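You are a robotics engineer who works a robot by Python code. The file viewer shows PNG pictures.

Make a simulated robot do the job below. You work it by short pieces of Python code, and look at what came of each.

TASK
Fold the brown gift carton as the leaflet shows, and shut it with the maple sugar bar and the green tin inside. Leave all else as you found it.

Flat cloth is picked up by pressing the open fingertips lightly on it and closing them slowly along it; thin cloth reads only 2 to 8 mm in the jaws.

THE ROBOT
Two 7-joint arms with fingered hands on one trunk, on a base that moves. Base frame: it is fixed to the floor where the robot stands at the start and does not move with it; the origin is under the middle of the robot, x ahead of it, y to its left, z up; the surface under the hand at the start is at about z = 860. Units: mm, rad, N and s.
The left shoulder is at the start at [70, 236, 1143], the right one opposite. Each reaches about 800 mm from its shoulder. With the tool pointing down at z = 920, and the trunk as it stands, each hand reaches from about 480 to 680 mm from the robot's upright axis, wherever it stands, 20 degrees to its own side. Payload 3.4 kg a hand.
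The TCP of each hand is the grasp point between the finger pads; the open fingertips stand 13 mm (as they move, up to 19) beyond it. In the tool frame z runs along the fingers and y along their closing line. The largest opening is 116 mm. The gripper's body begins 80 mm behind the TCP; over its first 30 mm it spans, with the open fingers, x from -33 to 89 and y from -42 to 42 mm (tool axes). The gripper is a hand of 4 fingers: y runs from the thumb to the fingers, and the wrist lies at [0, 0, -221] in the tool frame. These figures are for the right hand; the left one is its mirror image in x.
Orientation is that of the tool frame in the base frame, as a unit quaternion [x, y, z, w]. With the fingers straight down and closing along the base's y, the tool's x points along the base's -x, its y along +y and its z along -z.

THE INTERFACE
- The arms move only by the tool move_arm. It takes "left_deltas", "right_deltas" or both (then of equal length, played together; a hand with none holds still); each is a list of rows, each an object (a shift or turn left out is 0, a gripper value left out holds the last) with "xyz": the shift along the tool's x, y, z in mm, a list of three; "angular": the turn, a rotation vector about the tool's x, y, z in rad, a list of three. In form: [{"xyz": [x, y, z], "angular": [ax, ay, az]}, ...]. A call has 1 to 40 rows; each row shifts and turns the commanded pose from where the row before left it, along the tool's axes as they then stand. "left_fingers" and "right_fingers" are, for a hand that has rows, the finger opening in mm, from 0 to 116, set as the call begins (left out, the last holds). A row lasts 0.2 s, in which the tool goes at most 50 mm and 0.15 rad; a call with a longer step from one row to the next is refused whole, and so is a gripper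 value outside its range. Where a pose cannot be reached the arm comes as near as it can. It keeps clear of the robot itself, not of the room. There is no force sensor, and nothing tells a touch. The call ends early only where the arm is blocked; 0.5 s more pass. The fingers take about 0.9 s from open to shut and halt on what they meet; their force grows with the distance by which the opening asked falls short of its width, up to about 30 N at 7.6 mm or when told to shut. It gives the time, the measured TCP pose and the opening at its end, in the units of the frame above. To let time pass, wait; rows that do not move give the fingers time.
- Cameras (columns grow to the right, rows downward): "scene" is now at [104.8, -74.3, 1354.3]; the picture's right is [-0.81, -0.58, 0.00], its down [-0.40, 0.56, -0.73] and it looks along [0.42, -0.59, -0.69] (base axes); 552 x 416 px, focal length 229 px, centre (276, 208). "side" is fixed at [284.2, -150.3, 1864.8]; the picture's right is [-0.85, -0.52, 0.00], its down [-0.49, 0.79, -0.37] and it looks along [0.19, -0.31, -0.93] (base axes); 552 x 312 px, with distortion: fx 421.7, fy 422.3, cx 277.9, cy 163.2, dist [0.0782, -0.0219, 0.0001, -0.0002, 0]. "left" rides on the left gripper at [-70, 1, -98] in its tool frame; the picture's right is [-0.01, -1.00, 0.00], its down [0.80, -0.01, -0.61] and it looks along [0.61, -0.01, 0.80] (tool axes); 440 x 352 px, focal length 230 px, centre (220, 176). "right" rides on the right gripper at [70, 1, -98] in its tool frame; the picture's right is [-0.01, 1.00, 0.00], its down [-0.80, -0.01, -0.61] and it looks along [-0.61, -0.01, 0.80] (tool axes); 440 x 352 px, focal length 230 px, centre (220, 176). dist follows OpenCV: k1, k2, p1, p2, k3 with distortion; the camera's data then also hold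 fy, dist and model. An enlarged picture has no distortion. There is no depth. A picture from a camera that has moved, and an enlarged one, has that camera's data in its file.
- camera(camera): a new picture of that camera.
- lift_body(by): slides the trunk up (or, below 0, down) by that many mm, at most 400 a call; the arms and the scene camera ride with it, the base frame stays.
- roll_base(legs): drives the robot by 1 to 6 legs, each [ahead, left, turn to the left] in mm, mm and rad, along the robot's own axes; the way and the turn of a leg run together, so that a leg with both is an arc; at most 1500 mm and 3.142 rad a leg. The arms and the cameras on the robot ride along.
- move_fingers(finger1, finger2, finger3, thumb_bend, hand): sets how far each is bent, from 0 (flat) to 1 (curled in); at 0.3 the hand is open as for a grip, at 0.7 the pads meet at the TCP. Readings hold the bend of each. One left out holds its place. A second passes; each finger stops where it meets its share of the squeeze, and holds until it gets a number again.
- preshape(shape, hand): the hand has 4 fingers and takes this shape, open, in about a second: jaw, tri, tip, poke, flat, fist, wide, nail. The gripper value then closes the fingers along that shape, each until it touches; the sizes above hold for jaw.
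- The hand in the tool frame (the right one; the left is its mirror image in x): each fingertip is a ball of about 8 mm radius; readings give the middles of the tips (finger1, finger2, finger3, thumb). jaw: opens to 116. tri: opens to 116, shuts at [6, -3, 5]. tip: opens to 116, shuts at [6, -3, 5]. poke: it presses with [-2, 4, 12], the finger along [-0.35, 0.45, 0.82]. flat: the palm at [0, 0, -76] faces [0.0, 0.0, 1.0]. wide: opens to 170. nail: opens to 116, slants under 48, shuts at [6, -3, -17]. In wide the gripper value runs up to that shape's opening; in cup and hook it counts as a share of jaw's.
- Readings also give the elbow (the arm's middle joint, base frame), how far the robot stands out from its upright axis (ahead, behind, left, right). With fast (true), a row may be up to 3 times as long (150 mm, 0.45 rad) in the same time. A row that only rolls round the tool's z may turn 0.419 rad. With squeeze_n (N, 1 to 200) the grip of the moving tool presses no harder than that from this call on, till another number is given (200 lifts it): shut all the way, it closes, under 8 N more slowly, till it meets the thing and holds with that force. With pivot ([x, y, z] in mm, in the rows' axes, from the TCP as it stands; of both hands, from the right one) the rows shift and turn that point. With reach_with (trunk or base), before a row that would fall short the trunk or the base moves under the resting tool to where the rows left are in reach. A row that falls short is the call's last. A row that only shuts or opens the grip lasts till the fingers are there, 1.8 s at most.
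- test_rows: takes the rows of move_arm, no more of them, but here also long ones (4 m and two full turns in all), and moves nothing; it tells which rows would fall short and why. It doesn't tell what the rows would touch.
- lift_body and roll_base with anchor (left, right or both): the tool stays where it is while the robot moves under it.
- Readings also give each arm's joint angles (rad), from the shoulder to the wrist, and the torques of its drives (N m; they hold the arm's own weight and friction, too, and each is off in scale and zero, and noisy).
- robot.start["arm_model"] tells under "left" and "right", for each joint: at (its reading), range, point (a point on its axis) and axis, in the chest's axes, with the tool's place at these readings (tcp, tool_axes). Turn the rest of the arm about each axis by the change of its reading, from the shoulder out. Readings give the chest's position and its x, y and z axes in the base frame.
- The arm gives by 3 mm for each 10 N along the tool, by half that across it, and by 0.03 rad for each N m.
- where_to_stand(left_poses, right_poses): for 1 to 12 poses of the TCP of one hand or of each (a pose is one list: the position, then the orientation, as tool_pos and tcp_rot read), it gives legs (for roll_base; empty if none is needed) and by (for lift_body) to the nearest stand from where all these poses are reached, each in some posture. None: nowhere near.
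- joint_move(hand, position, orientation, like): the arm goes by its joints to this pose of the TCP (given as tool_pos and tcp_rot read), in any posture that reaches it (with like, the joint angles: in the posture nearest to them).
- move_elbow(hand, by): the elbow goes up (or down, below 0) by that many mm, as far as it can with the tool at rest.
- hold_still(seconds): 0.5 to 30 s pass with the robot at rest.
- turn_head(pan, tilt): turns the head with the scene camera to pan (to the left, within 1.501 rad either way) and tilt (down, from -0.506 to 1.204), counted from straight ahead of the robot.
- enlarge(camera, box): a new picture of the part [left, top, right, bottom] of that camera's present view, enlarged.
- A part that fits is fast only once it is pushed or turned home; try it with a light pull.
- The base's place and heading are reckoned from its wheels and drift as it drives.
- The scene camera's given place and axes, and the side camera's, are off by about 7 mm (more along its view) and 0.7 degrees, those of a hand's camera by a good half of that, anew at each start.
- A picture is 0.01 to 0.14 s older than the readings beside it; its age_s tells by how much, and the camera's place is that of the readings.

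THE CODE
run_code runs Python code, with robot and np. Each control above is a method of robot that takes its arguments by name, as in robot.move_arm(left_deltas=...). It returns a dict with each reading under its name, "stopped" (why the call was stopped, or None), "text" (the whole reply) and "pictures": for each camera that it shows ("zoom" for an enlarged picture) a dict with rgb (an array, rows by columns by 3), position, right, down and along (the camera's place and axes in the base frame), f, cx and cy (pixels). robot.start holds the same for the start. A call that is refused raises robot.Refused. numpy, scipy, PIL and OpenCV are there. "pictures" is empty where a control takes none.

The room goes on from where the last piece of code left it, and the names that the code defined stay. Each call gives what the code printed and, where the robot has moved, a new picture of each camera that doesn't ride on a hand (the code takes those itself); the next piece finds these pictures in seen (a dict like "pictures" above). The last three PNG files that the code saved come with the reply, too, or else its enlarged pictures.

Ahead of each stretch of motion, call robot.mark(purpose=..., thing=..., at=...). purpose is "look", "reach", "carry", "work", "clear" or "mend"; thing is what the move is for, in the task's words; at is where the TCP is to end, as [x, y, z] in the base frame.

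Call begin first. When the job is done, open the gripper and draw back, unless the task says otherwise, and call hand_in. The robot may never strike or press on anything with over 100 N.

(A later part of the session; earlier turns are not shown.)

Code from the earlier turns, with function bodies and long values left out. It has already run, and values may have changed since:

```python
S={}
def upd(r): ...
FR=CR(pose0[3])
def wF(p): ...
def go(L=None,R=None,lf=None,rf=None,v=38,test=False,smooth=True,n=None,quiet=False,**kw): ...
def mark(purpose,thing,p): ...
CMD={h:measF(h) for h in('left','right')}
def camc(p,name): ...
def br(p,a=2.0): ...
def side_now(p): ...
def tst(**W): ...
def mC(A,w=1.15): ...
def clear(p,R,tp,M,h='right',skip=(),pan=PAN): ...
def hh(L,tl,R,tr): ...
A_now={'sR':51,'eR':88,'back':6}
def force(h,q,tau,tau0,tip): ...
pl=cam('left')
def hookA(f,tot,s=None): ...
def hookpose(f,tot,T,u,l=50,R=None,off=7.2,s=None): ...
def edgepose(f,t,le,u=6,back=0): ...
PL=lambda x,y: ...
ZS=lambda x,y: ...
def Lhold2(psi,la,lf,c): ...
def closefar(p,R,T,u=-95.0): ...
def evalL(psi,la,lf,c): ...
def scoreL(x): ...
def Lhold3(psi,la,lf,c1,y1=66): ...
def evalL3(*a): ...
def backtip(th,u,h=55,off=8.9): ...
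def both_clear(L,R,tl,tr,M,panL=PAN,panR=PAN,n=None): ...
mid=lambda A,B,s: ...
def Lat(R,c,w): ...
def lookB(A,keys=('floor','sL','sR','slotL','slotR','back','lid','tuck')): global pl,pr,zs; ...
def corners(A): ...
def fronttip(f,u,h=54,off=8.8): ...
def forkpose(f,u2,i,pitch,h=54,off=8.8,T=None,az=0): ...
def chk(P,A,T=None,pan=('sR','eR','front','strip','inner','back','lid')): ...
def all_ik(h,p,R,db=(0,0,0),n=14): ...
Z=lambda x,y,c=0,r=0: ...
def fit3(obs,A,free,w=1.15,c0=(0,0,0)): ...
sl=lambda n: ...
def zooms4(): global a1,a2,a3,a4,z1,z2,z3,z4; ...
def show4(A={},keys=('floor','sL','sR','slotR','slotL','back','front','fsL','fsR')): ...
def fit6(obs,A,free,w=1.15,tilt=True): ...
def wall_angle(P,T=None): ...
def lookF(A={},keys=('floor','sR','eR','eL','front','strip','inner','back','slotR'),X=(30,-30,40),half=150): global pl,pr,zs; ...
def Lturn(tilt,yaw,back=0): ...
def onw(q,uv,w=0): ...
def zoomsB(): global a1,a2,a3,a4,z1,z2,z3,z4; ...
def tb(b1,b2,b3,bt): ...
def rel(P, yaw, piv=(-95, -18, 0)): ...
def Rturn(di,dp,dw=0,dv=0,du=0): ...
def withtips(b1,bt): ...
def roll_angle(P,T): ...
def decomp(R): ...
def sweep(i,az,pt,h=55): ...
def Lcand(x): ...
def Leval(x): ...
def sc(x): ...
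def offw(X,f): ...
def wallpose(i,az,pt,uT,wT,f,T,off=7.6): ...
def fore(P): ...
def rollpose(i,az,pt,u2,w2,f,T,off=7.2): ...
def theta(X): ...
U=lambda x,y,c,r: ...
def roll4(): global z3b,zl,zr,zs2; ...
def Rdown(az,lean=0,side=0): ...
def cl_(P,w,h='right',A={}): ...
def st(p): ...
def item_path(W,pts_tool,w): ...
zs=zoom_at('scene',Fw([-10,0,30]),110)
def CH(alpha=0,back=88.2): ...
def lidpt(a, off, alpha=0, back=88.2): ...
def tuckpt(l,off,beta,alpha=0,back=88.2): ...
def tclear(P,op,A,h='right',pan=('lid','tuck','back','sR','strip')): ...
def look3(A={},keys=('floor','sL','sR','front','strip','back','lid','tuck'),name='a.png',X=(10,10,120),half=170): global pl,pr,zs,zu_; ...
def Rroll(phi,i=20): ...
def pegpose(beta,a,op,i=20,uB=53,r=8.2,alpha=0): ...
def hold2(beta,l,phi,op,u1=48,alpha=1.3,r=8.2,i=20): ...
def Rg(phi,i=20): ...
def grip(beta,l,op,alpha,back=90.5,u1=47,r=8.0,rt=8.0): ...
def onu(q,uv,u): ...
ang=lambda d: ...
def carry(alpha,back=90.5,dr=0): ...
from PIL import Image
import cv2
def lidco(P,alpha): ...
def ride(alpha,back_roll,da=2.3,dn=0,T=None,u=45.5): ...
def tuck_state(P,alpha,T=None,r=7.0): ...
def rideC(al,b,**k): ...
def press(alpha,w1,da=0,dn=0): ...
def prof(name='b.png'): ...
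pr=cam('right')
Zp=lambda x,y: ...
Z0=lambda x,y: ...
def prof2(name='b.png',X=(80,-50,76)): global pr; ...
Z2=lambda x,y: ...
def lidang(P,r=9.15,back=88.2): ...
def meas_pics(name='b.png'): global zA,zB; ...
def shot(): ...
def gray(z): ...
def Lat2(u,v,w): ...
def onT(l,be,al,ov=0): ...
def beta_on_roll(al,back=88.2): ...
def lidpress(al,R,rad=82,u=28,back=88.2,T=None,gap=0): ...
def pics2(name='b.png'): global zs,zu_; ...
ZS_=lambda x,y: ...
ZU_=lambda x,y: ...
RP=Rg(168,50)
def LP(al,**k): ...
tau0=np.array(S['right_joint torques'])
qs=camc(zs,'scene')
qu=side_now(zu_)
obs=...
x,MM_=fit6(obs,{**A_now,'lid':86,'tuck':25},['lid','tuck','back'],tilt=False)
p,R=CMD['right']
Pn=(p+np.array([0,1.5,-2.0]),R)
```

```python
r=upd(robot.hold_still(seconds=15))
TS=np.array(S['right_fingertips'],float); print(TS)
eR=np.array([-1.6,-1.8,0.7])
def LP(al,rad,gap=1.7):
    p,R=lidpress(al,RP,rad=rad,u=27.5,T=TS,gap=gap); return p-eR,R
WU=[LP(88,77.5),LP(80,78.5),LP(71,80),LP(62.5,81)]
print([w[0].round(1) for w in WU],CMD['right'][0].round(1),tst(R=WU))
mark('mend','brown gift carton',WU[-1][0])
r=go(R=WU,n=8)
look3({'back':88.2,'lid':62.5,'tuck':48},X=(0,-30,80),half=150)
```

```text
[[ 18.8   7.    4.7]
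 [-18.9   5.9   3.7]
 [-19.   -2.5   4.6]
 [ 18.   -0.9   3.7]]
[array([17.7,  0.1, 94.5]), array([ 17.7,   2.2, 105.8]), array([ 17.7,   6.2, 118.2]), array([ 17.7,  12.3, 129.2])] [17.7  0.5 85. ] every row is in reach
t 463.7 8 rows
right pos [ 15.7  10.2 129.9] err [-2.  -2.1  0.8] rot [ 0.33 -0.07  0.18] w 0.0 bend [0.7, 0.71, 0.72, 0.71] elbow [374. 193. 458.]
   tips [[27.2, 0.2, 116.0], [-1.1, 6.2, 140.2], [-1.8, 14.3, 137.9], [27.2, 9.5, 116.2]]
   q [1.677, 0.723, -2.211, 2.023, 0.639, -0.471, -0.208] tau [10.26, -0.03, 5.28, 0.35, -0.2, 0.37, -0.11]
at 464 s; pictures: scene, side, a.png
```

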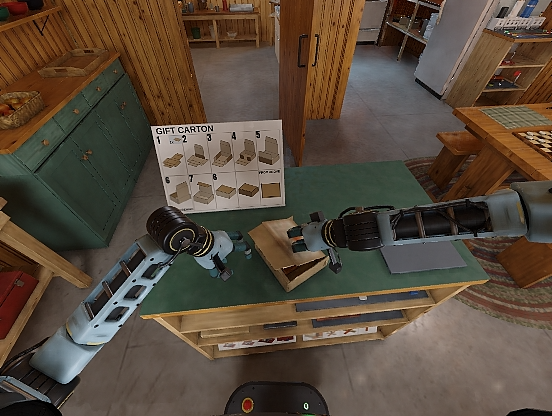

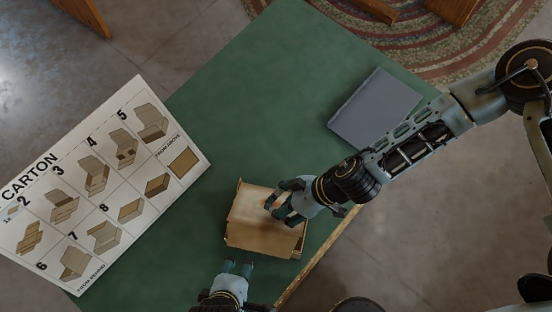

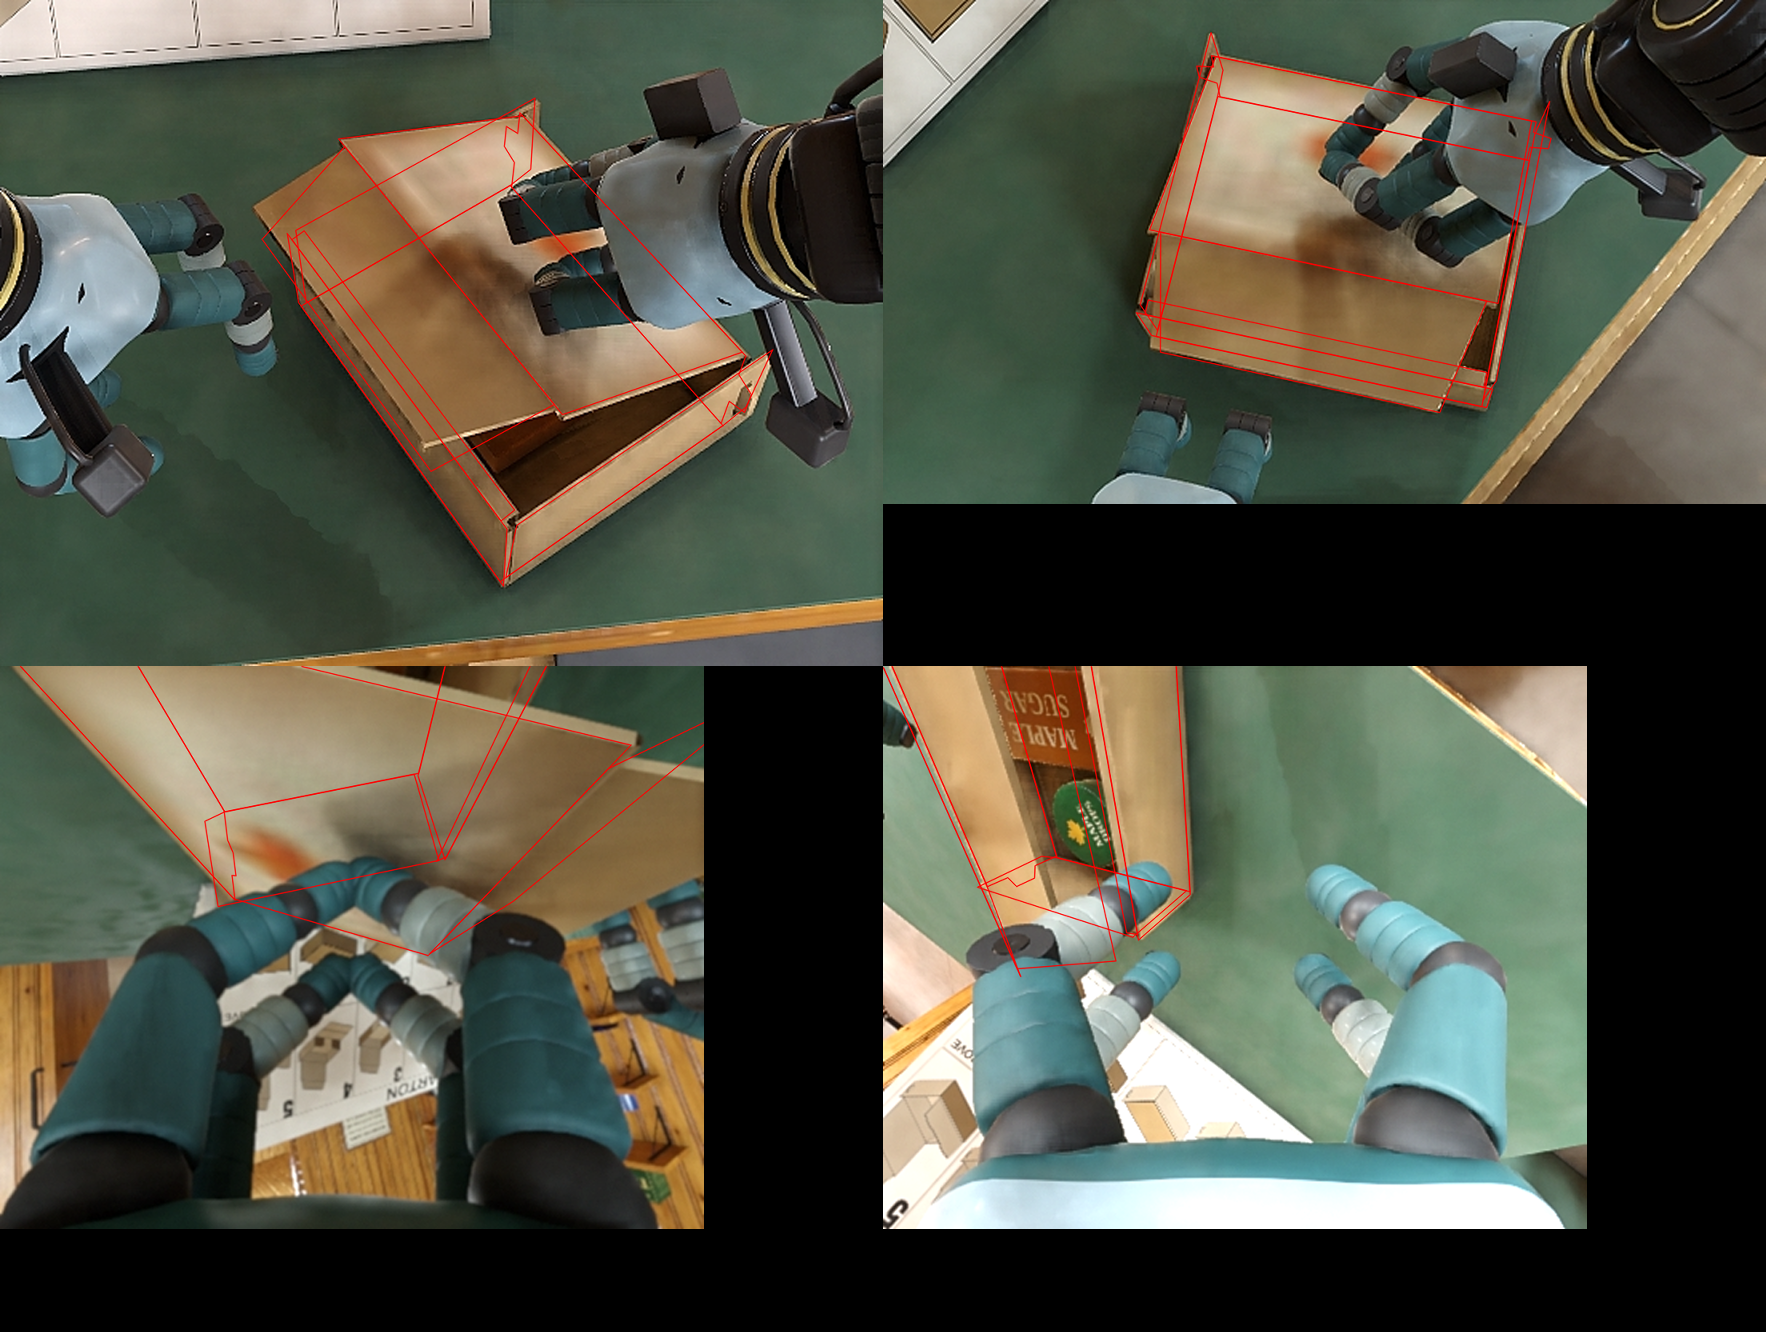

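```python
pics2()
```

```text
at 464 s; pictures: b.png
```

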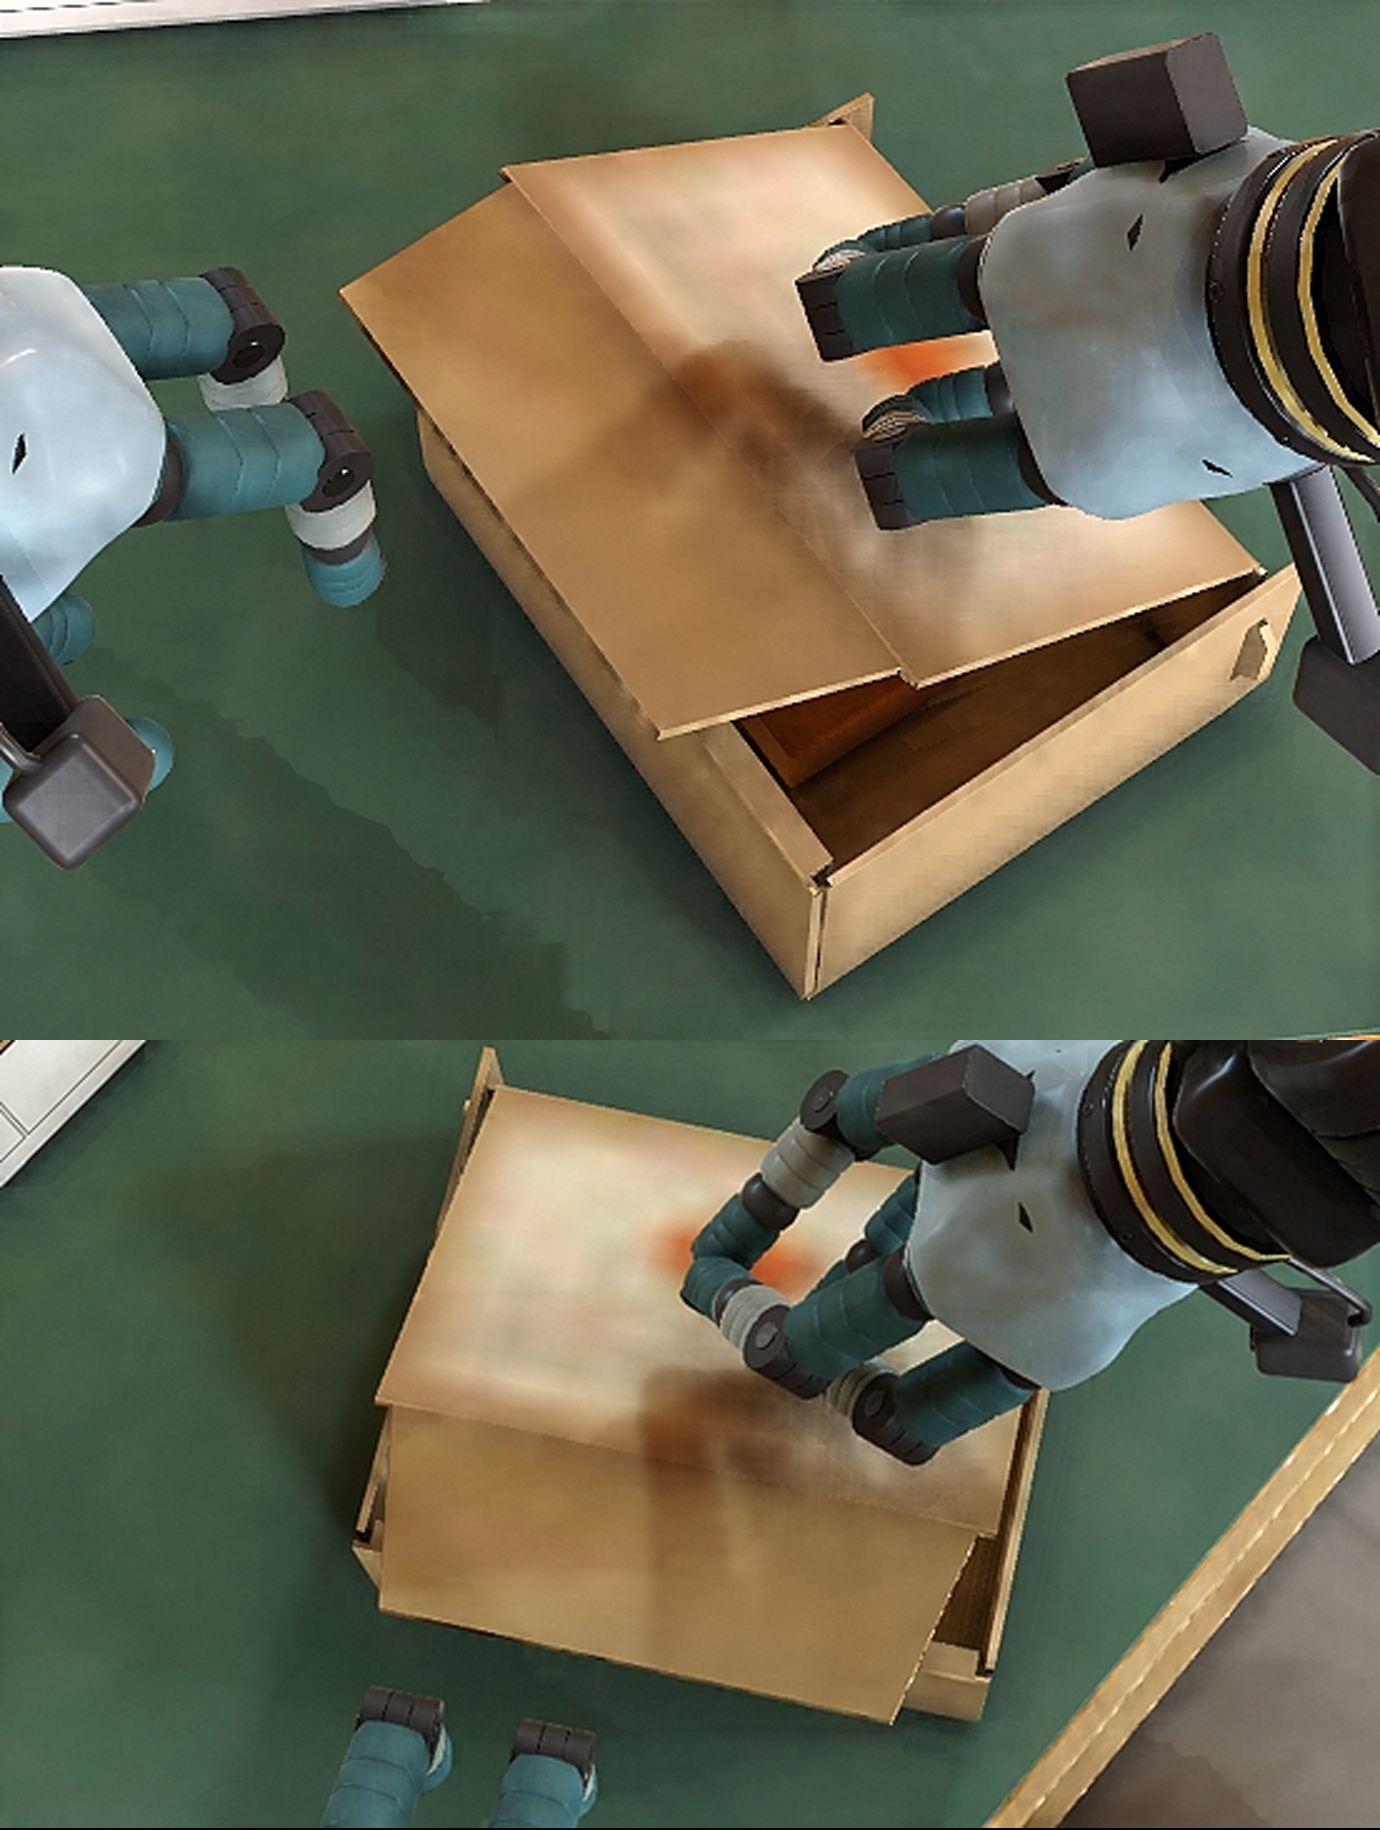

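```python
qs=camc(zs,'scene'); qu=side_now(zu_)
obs=[(qs,('lid',1),ZS_(503,170)),(qs,('lid',2),ZS_(914,685)),(qs,('lid',3),ZS_(1259,569)),(qs,('tuck',1),ZS_(342,293)),(qs,('tuck',2),ZS_(661,736)),
(qs,('front',2),ZS_(813,890)),(qs,('front',3),ZS_(807,994)),(qs,('sL',2),ZS_(868,96)),
(qu,('lid',1),ZU_(377,1400)),(qu,('lid',2),ZU_(995,1535)),(qu,('lid',0),ZU_(497,1088)),(qu,('front',1),ZU_(354,1545)),(qu,('front',2),ZU_(991,1680)),(qu,('sL',2),ZU_(486,1047)),(qu,('tuck',1),ZU_(379,1608)),(qu,('tuck',2),ZU_(891,1722))]
x,MM_=fit6(obs,{**A_now,'lid':62,'tuck':30},['lid','tuck','back'],tilt=False)
print(wF(MM_['lid'][2]).round(1),wF(MM_['tuck'][2]).round(1),CH(62.5,88.2)[1])
TL=np.array(S['left_fingertips'],float); tipL=(TL[0]+TL[1])/2; eL=np.array([-2.0,-0.3,0.4]); print(TL)
def onT(l,be,al,off=9.15,back=88.2): return tuckpt(l,off,be,al,back)
AL=62.5
plan_=[(-117,139,None),(-100,144,None),(*onT(49,24,AL),28)]+[(*onT(l,be,AL),be) for l,be in ((48.5,32),(46,45),(43.5,58),(41,72),(39,86),(37,100))]
WL=[Lat2(-25,a,b) for a,b,_ in plan_]
print(tst(L=WL))
for P,(a,b,be) in zip(WL,plan_):
    Pm=(P[0]+eL,P[1]); M=mC({**A_now,'lid':AL,'tuck':be or 28}); print(round(a,1),round(b,1),be,clear(*Pm,TL,M,'left',pan=['lid','tuck','strip','front']),hh(Pm,TL,CMD['right'],TS))
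```

```text
{'lid': 63.6, 'tuck': 17.9, 'back': 88.1} [-0.1  0.5  0.2  0.   0.   0. ] res [-1.1 -0.  -0.5 -0.3 -1.9 -1.7 -0.9  0.4 -0.4 -0.1 -0.2  0.1 -0.4  0.6 -0.3 -1.9  0.4  0.1  1.1 -0.3  0.3 -0.5  0.2 -0.4 -0.3  0.6  1.1 -0.8  1.1 -0.3  1.2
 -0.7]
[ 82.4 -40.  123.9] [ 65.7 -93.3 133.7] [-39.326 125.802]
[[-18.8  30.1   5.7]
 [ 19.6  29.9   5.2]
 [ 18.9 -30.7   4. ]
 [-19.7 -30.1   3.9]]
every row is in reach
-117 139 None {'lid': (69.4, '1d0.0'), 'tuck': (17.0, '1d0.0'), 'strip': (78.8, '1d0.0'), 'front': (78.8, '1d0.0')} (87.7, '1d0.9', '2d1.0')
-100 144 None {'lid': (54.0, '1d0.0'), 'tuck': (8.8, '1d0.0'), 'strip': (75.2, '1d0.0'), 'front': (75.2, '1d0.0')} (71.6, '1d0.7', '2d1.0')
-87.3 139.4 28 {'lid': (40.5, '1d0.0'), 'tuck': (3.2, '1d0.0'), 'strip': (66.8, '1d0.0'), 'front': (66.8, '1d0.0')} (59.5, '1d0.7', '2d1.0')
-88.2 132.7 32 {'lid': (40.0, '1d0.0'), 'tuck': (-0.2, '1d0.0'), 'strip': (60.5, '1d0.0'), 'front': (60.5, '1d0.0')} (60.2, '1d0.9', '2d1.0')
-86.1 122.2 45 {'lid': (37.3, '1d0.1'), 'tuck': (-0.2, '1d0.0'), 'strip': (49.9, '1d0.0'), 'front': (49.9, '1d0.0')} (58.1, '1d1.0', '2d1.0')
-81.9 112.9 58 {'lid': (32.9, '1d0.3'), 'tuck': (-0.2, '1d0.0'), 'strip': (39.8, '1d0.0'), 'front': (39.8, '1d0.0')} (55.4, '1d1.0', '2d1.0')
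-75.7 104.7 72 {'lid': (26.5, '1d0.4'), 'tuck': (-0.2, '1d0.0'), 'strip': (30.3, '1d0.0'), 'front': (30.4, '1d0.0')} (51.9, '1d1.0', '2d1.0')
-68.4 98.2 86 {'lid': (19.0, '2d0.6'), 'tuck': (-0.2, '1d0.0'), 'strip': (22.4, '1d0.0'), 'front': (23.2, '1d0.0')} (48.1, '1d1.0', '2d0.9')
-60.2 93.9 100 {'lid': (10.5, '2d0.7'), 'tuck': (-0.2, '1d0.0'), 'strip': (17.2, '1d0.0'), 'front': (19.9, '1d0.0')} (42.8, '1d1.0', '2d0.7')
at 464 s; pictures: scene, side
```

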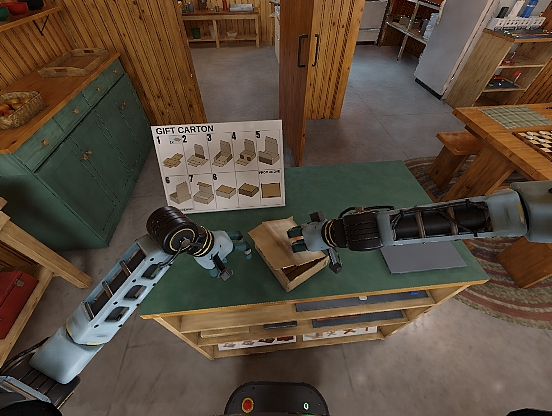

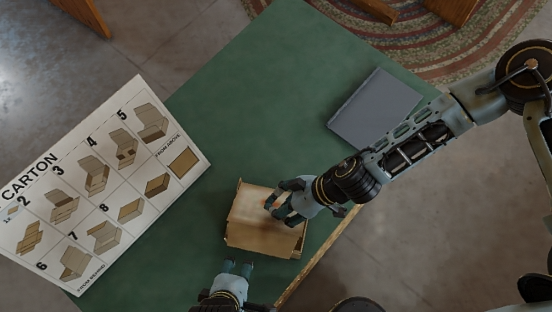

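```python
from scipy.optimize import brentq
def simfold(path,mu,al0=62.5,r0=18,verbose=True):
    H=CH(0,88.2)[0]; r=r0; al=al0; out=[]; prev=None
    def geo(al,B):
        C=CH(al,88.2)[1]; d=B-C; L=np.linalg.norm(d); l=np.sqrt(L*L-9.15**2); t=np.arctan2(d[1],d[0])%(2*np.pi)+np.arcsin(9.15/L)
        return C,l,t,np.degrees(t)-88.2-al
    def forces(al,B,r):
        C,l,t,be=geo(al,B); e=np.array([np.cos(t),np.sin(t)]); ni=np.array([-np.sin(t),np.cos(t)])
        N=.936*min(be-r,47)/l; P=C+l*e-H; cr=lambda a,b:a[0]*b[1]-a[1]*b[0]
        T=((al-52.5)-N*cr(P,ni))/cr(P,-e)   # tangential force toward the crease for a free lid
        return N,T,be,l,t
    for B in path:
        B=np.array(B); N,T,be,l,t=forces(al,B,r)
        if N<=0: prev=None; continue
        if prev is not None:
            f=lambda a:(geo(a,B)[1]+8*geo(a,B)[2])-prev
            try: a_s=brentq(f,al-6,al+6)
            except: a_s=al
            a_s=max(a_s,al0); N,T,be,l,t=forces(a_s,B,r)
            if N>0 and T>mu*N:
                g=lambda a:(lambda o:o[1]-mu*o[0])(forces(a,B,r))
                try: a_s=brentq(g,a_s,a_s+15)
                except: pass
            al=a_s
        N,T,be,l,t=forces(al,B,r); r=max(r,be-47); prev=l+8*t
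        out.append((round(al,1),round(be),round(l),tuple(tuckpt(54,0,be,al).round(0))))
    return out
def mk(sch):
    b=np.linspace(sch[0][1],sch[-1][1],90); l=np.interp(b,[s[1] for s in sch],[s[0] for s in sch]); return [onT(li,bi,62.5) for li,bi in zip(l,b)]
for sch in ([(50,16),(46,45),(41,72),(37,100)],[(52,16),(47,45),(40,72),(34,100)]):
    for mu in(.6,.9,1.2):
        o=simfold(mk(sch),mu); print(mu,[ (a,b,c,(float(d[0]),float(d[1]))) for a,b,c,d in o[10::13]+o[-1:]])
```

```text
0.6 [(62.5, 28, 48, (-93.0, 127.0)), (62.5, 40, 47, (-92.0, 115.0)), (62.5, 53, 45, (-89.0, 104.0)), (70.6, 40, 31, (-98.0, 92.0)), (69.1, 62, 28, (-87.0, 78.0)), (68.7, 82, 25, (-73.0, 68.0)), (68.7, 98, 23, (-60.0, 62.0))]
0.9 [(62.5, 28, 48, (-93.0, 127.0)), (62.5, 40, 47, (-92.0, 115.0)), (62.5, 53, 45, (-89.0, 104.0)), (70.4, 41, 31, (-98.0, 92.0)), (69.0, 63, 28, (-87.0, 78.0)), (68.6, 82, 26, (-73.0, 68.0)), (68.6, 98, 23, (-60.0, 62.0))]
1.2 [(62.5, 28, 48, (-93.0, 127.0)), (62.5, 40, 47, (-92.0, 115.0)), (62.5, 53, 45, (-89.0, 104.0)), (62.5, 65, 42, (-83.0, 94.0)), (62.5, 77, 40, (-75.0, 86.0)), (62.5, 90, 38, (-66.0, 79.0)), (62.5, 100, 37, (-57.0, 75.0))]
0.6 [(62.5, 28, 50, (-93.0, 127.0)), (62.5, 41, 48, (-92.0, 115.0)), (62.5, 53, 45, (-89.0, 104.0)), (70.2, 42, 31, (-97.0, 92.0)), (68.4, 64, 28, (-86.0, 79.0)), (67.6, 83, 25, (-72.0, 70.0)), (67.3, 99, 23, (-59.0, 65.0))]
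0.9 [(62.5, 28, 50, (-93.0, 127.0)), (62.5, 41, 48, (-92.0, 115.0)), (62.5, 53, 45, (-89.0, 104.0)), (70.1, 42, 31, (-97.0, 92.0)), (68.3, 64, 28, (-86.0, 79.0)), (67.5, 83, 26, (-72.0, 70.0)), (67.2, 99, 23, (-59.0, 65.0))]
1.2 [(62.5, 28, 50, (-93.0, 127.0)), (62.5, 41, 48, (-92.0, 115.0)), (62.5, 53, 45, (-89.0, 104.0)), (62.5, 65, 42, (-83.0, 94.0)), (62.5, 77, 39, (-75.0, 86.0)), (62.5, 90, 36, (-66.0, 79.0)), (62.5, 100, 34, (-57.0, 75.0))]
at 464 s; pictures: none, as the robot has not moved
```

```python
plan_=[(-114,143),(-98,151),tuple(onT(51,14,63))]+[tuple(onT(l,be,62.5)) for l,be in ((50,22),(48.5,33),(46.5,45),(43.5,58),(40.5,72))]
print(np.round(plan_,1))
WL=[Lat2(-25,a,b) for a,b in plan_]
print(tst(L=WL))
mark('work','brown gift carton',WL[-1][0])
r=go(L=WL,n=13)
look3({'back':88.2,'lid':62.5,'tuck':72},X=(0,-30,80),half=150)
```

```text
[[-114.   143. ]
 [ -98.   151. ]
 [ -86.8  146.7]
 [ -87.8  141.2]
 [ -88.3  131.8]
 [ -86.6  122. ]
 [ -81.9  112.9]
 [ -75.3  105.1]]
every row is in reach
t 466.8 13 rows
left pos [ -24.  -104.4   97.5] err [-1.4  0.   0.6] rot [-0.02  0.24  0.09] w 44.6 bend [0.55, 0.55, 0.55, 0.54] elbow [  62. -480.  211.]
   tips [[-5.2, -74.7, 105.0], [-43.6, -75.2, 105.5], [-42.9, -130.6, 81.0], [-4.3, -130.0, 81.2]]
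   q [0.265, 0.4, -0.572, 1.979, -2.532, 1.522, 2.92] tau [6.48, -0.41, 5.05, 3.03, 0.21, -0.5, -0.05]
at 467 s; pictures: scene, side, a.png
```

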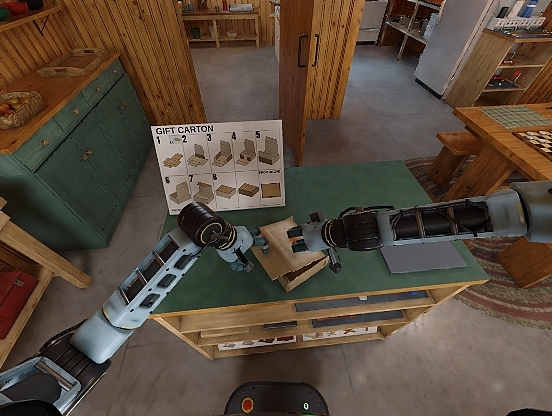

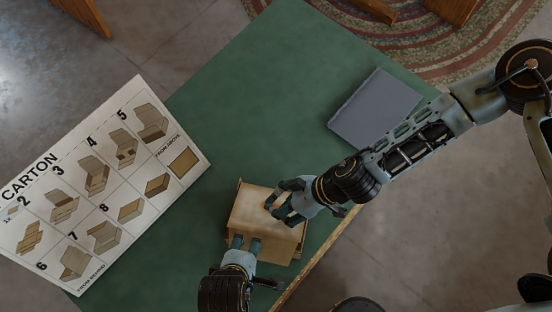

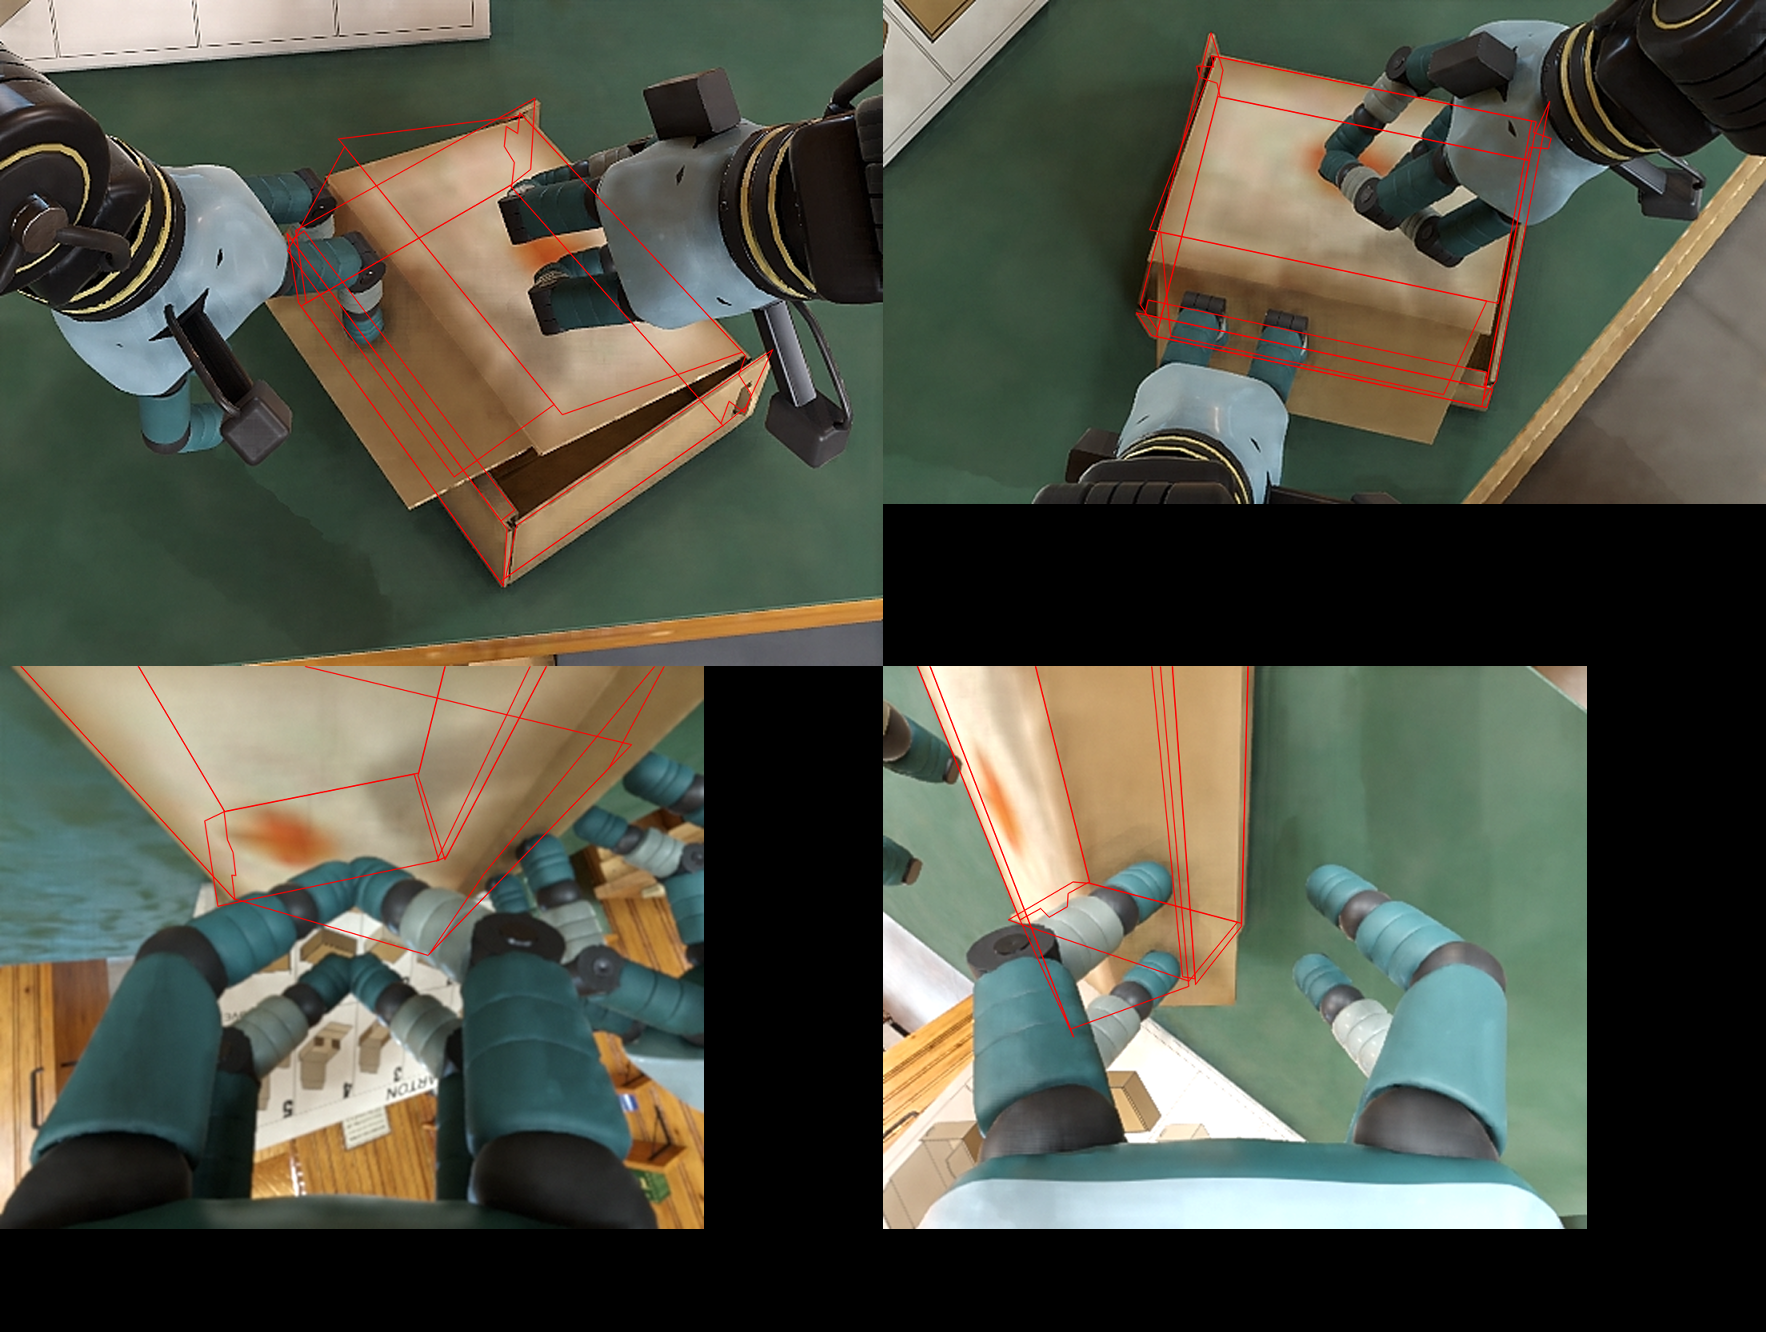

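```python
eL=np.array([-1.5,0,0.5])
WL=[Lat2(-25,-86,122),Lat2(-25,-105,141)]
mark('mend','brown gift carton',WL[-1][0])
r=go(L=WL,n=6)
look3({'back':88.2,'lid':63,'tuck':20},X=(0,-30,90),half=150)
pics2()
```

```text
t 468.3 6 rows
left pos [ -25.8 -134.9  131.1] err [-2.7 -0.4 -1.6] rot [-0.02  0.24  0.09] w 44.9 bend [0.55, 0.55, 0.55, 0.54] elbow [  54. -499.  215.]
   tips [[-6.9, -106.1, 140.1], [-45.5, -105.6, 139.1], [-44.8, -161.1, 114.6], [-6.2, -160.5, 114.8]]
   q [0.237, 0.469, -0.492, 2.128, -2.457, 1.618, 2.943] tau [5.43, 0.59, 5.59, 2.95, 0.32, -0.29, -0.02]
at 468 s; pictures: scene, side, a.png, b.png
```

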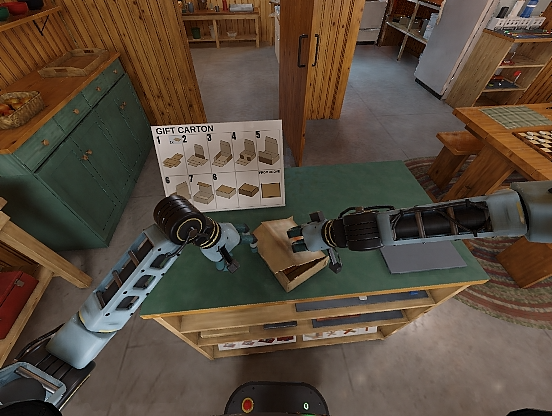

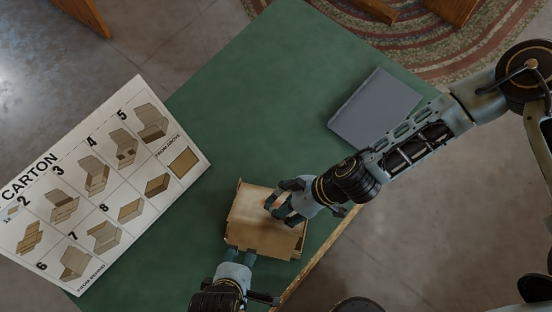

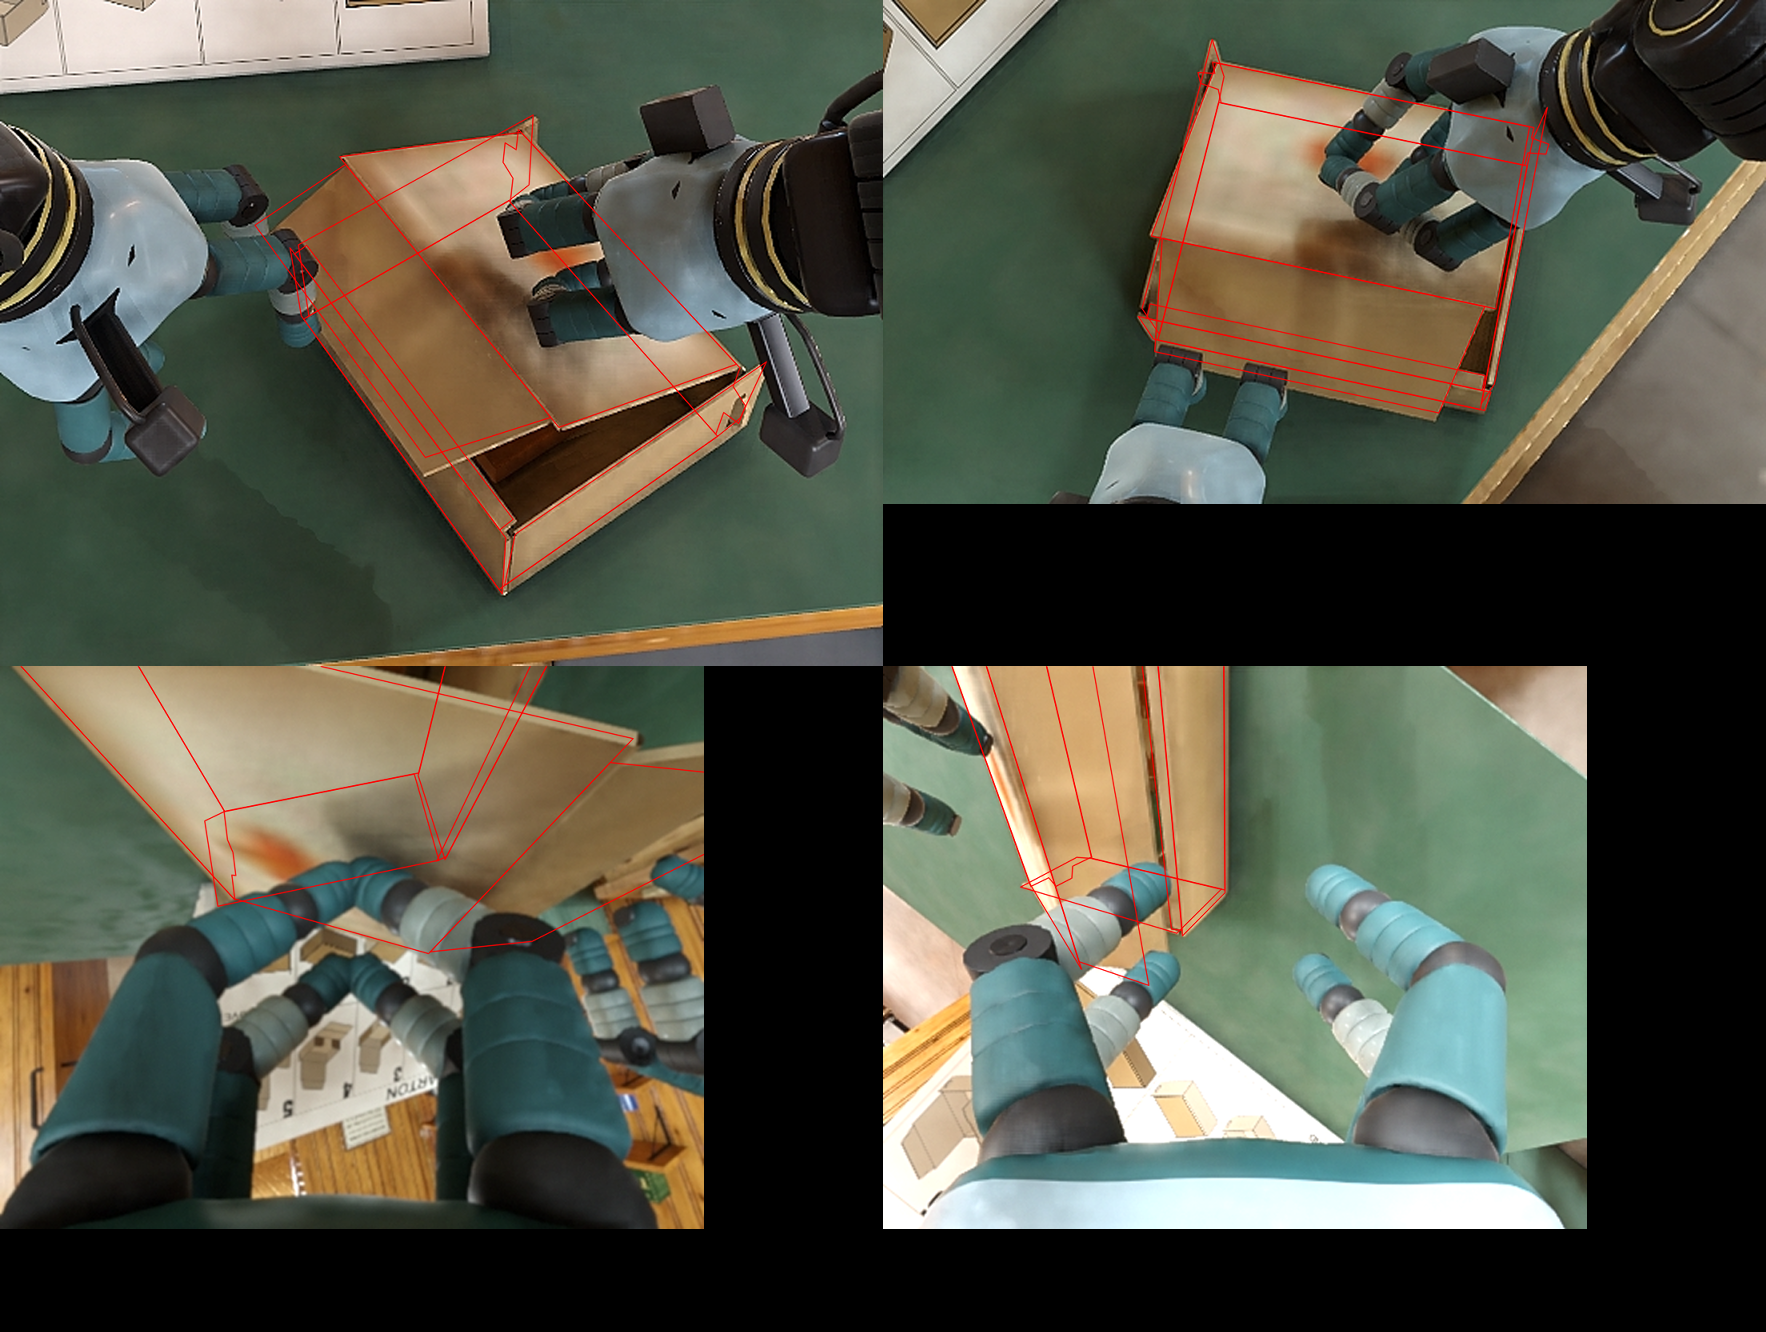

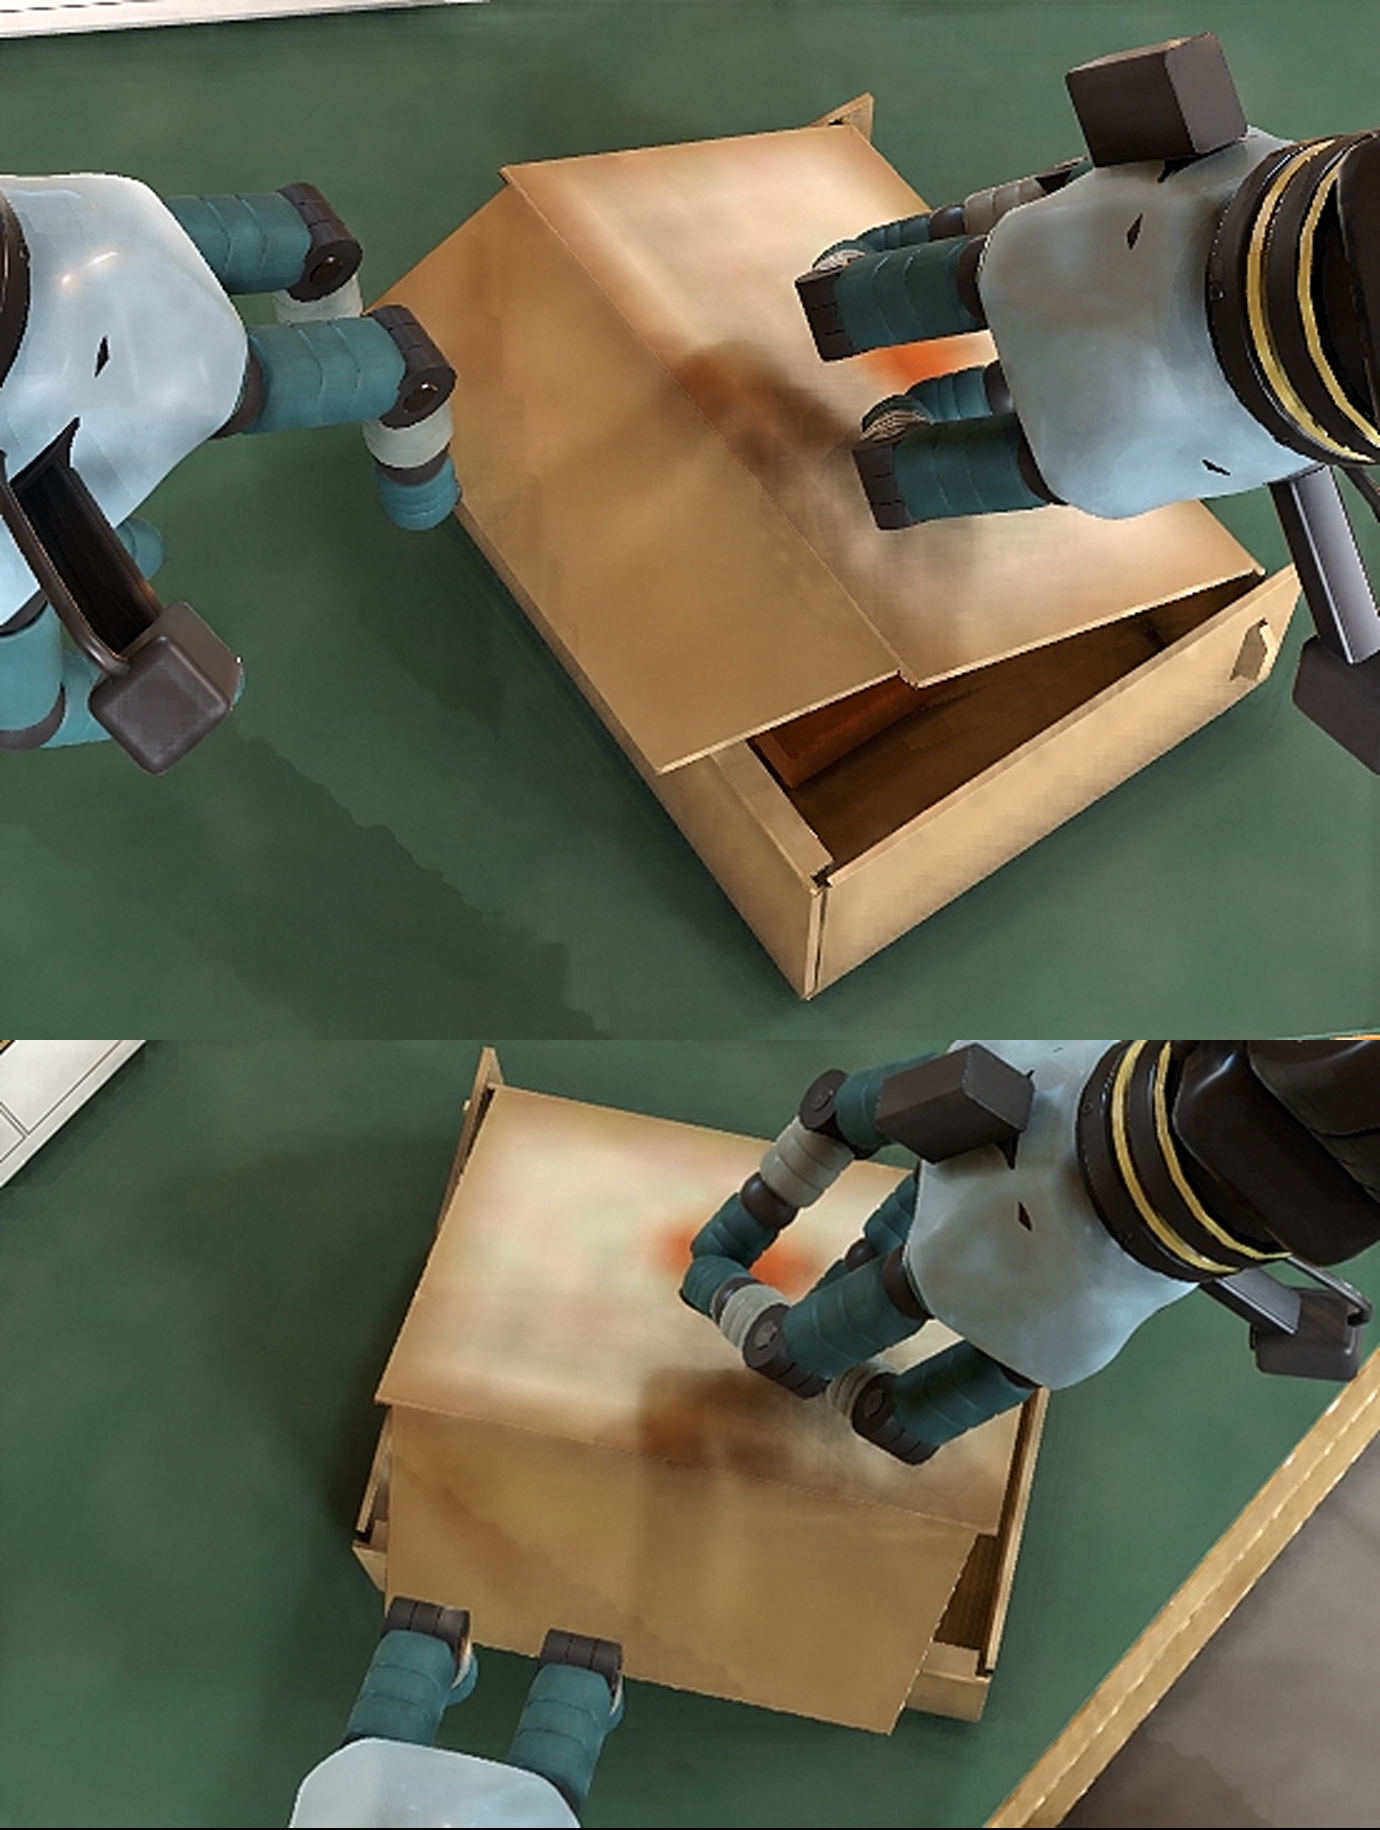

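```python
qs=camc(zs,'scene'); qu=side_now(zu_)
obs=[(qs,('lid',1),ZS_(503,170)),(qs,('lid',2),ZS_(914,685)),(qs,('lid',3),ZS_(1259,569)),(qs,('tuck',2),ZS_(660,772)),
(qs,('front',2),ZS_(813,890)),(qs,('front',3),ZS_(807,994)),(qs,('sL',2),ZS_(868,96)),
(qu,('lid',1),ZU_(377,1400)),(qu,('lid',2),ZU_(995,1535)),(qu,('lid',0),ZU_(497,1088)),(qu,('front',1),ZU_(354,1545)),(qu,('front',2),ZU_(991,1680)),(qu,('sL',2),ZU_(486,1047)),(qu,('tuck',2),ZU_(889,1733))]
x,MM_=fit6(obs,{**A_now,'lid':62,'tuck':30},['lid','tuck','back'],tilt=False)
print(wF(MM_['lid'][2]).round(1),wF(MM_['tuck'][2]).round(1))
# right camera: tuck's right edge and the crease corner
qr=camc(pr,'right'); print('crease',onu(qr,Z(640,740,0,1),82.6).round(1),'tuck edge',onu(qr,Z(703,741,0,1),74).round(1),onu(qr,Z(620,757,0,1),77.3).round(1))
ql=camc(pl,'left')
for pt in ((1134,666),(1146,750),(1168,945)):
    uv=Z(*pt,1,1); d=FR.T@(np.array(ql['right'])*(uv[0]-ql['cx'])/ql['f']+np.array(ql['down'])*(uv[1]-ql['cy'])/ql['f']+np.array(ql['along'])); o=wF(ql['position']); print('left cam edge at v=-94',(o+d*(-94-o[1])/d[1]).round(1))
z6=robot.enlarge(camera='right',box=[330,60,440,148])['pictures']['zoom']; z7=robot.enlarge(camera='left',box=[110,100,220,188])['pictures']['zoom']
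Image.fromarray(np.concatenate([cv2.resize(np.asarray(br(z,1.5)).astype(np.uint8),None,fx=2,fy=2,interpolation=cv2.INTER_CUBIC) for z in (z6,z7)],1)).save('b.png')
```

```text
{'lid': 63.6, 'tuck': 35.4, 'back': 88.0} [-0.   0.5  0.2  0.   0.   0. ] res [-1.2  0.1 -0.5 -0.2 -1.9 -1.7 -0.4  0.1 -0.1  0.1 -0.3  0.6 -0.3 -1.9  0.5  0.2  1.2 -0.4  0.3 -0.5  0.3 -0.3 -0.2  0.6  1.  -0.8  1.3 -0.5]
[ 82.4 -39.9 123.9] [ 65.8 -93.7 117.2]
crease [ 82.6 -40.8 125.3] tuck edge [ 74.  -61.2 122.2] [ 77.3 -41.9 124.2]
left cam edge at v=-94 [ 50.8 -94.  116.1]
left cam edge at v=-94 [ 28.1 -94.  115.1]
left cam edge at v=-94 [-54.1 -94.  116.1]
at 468 s; pictures: b.png
```

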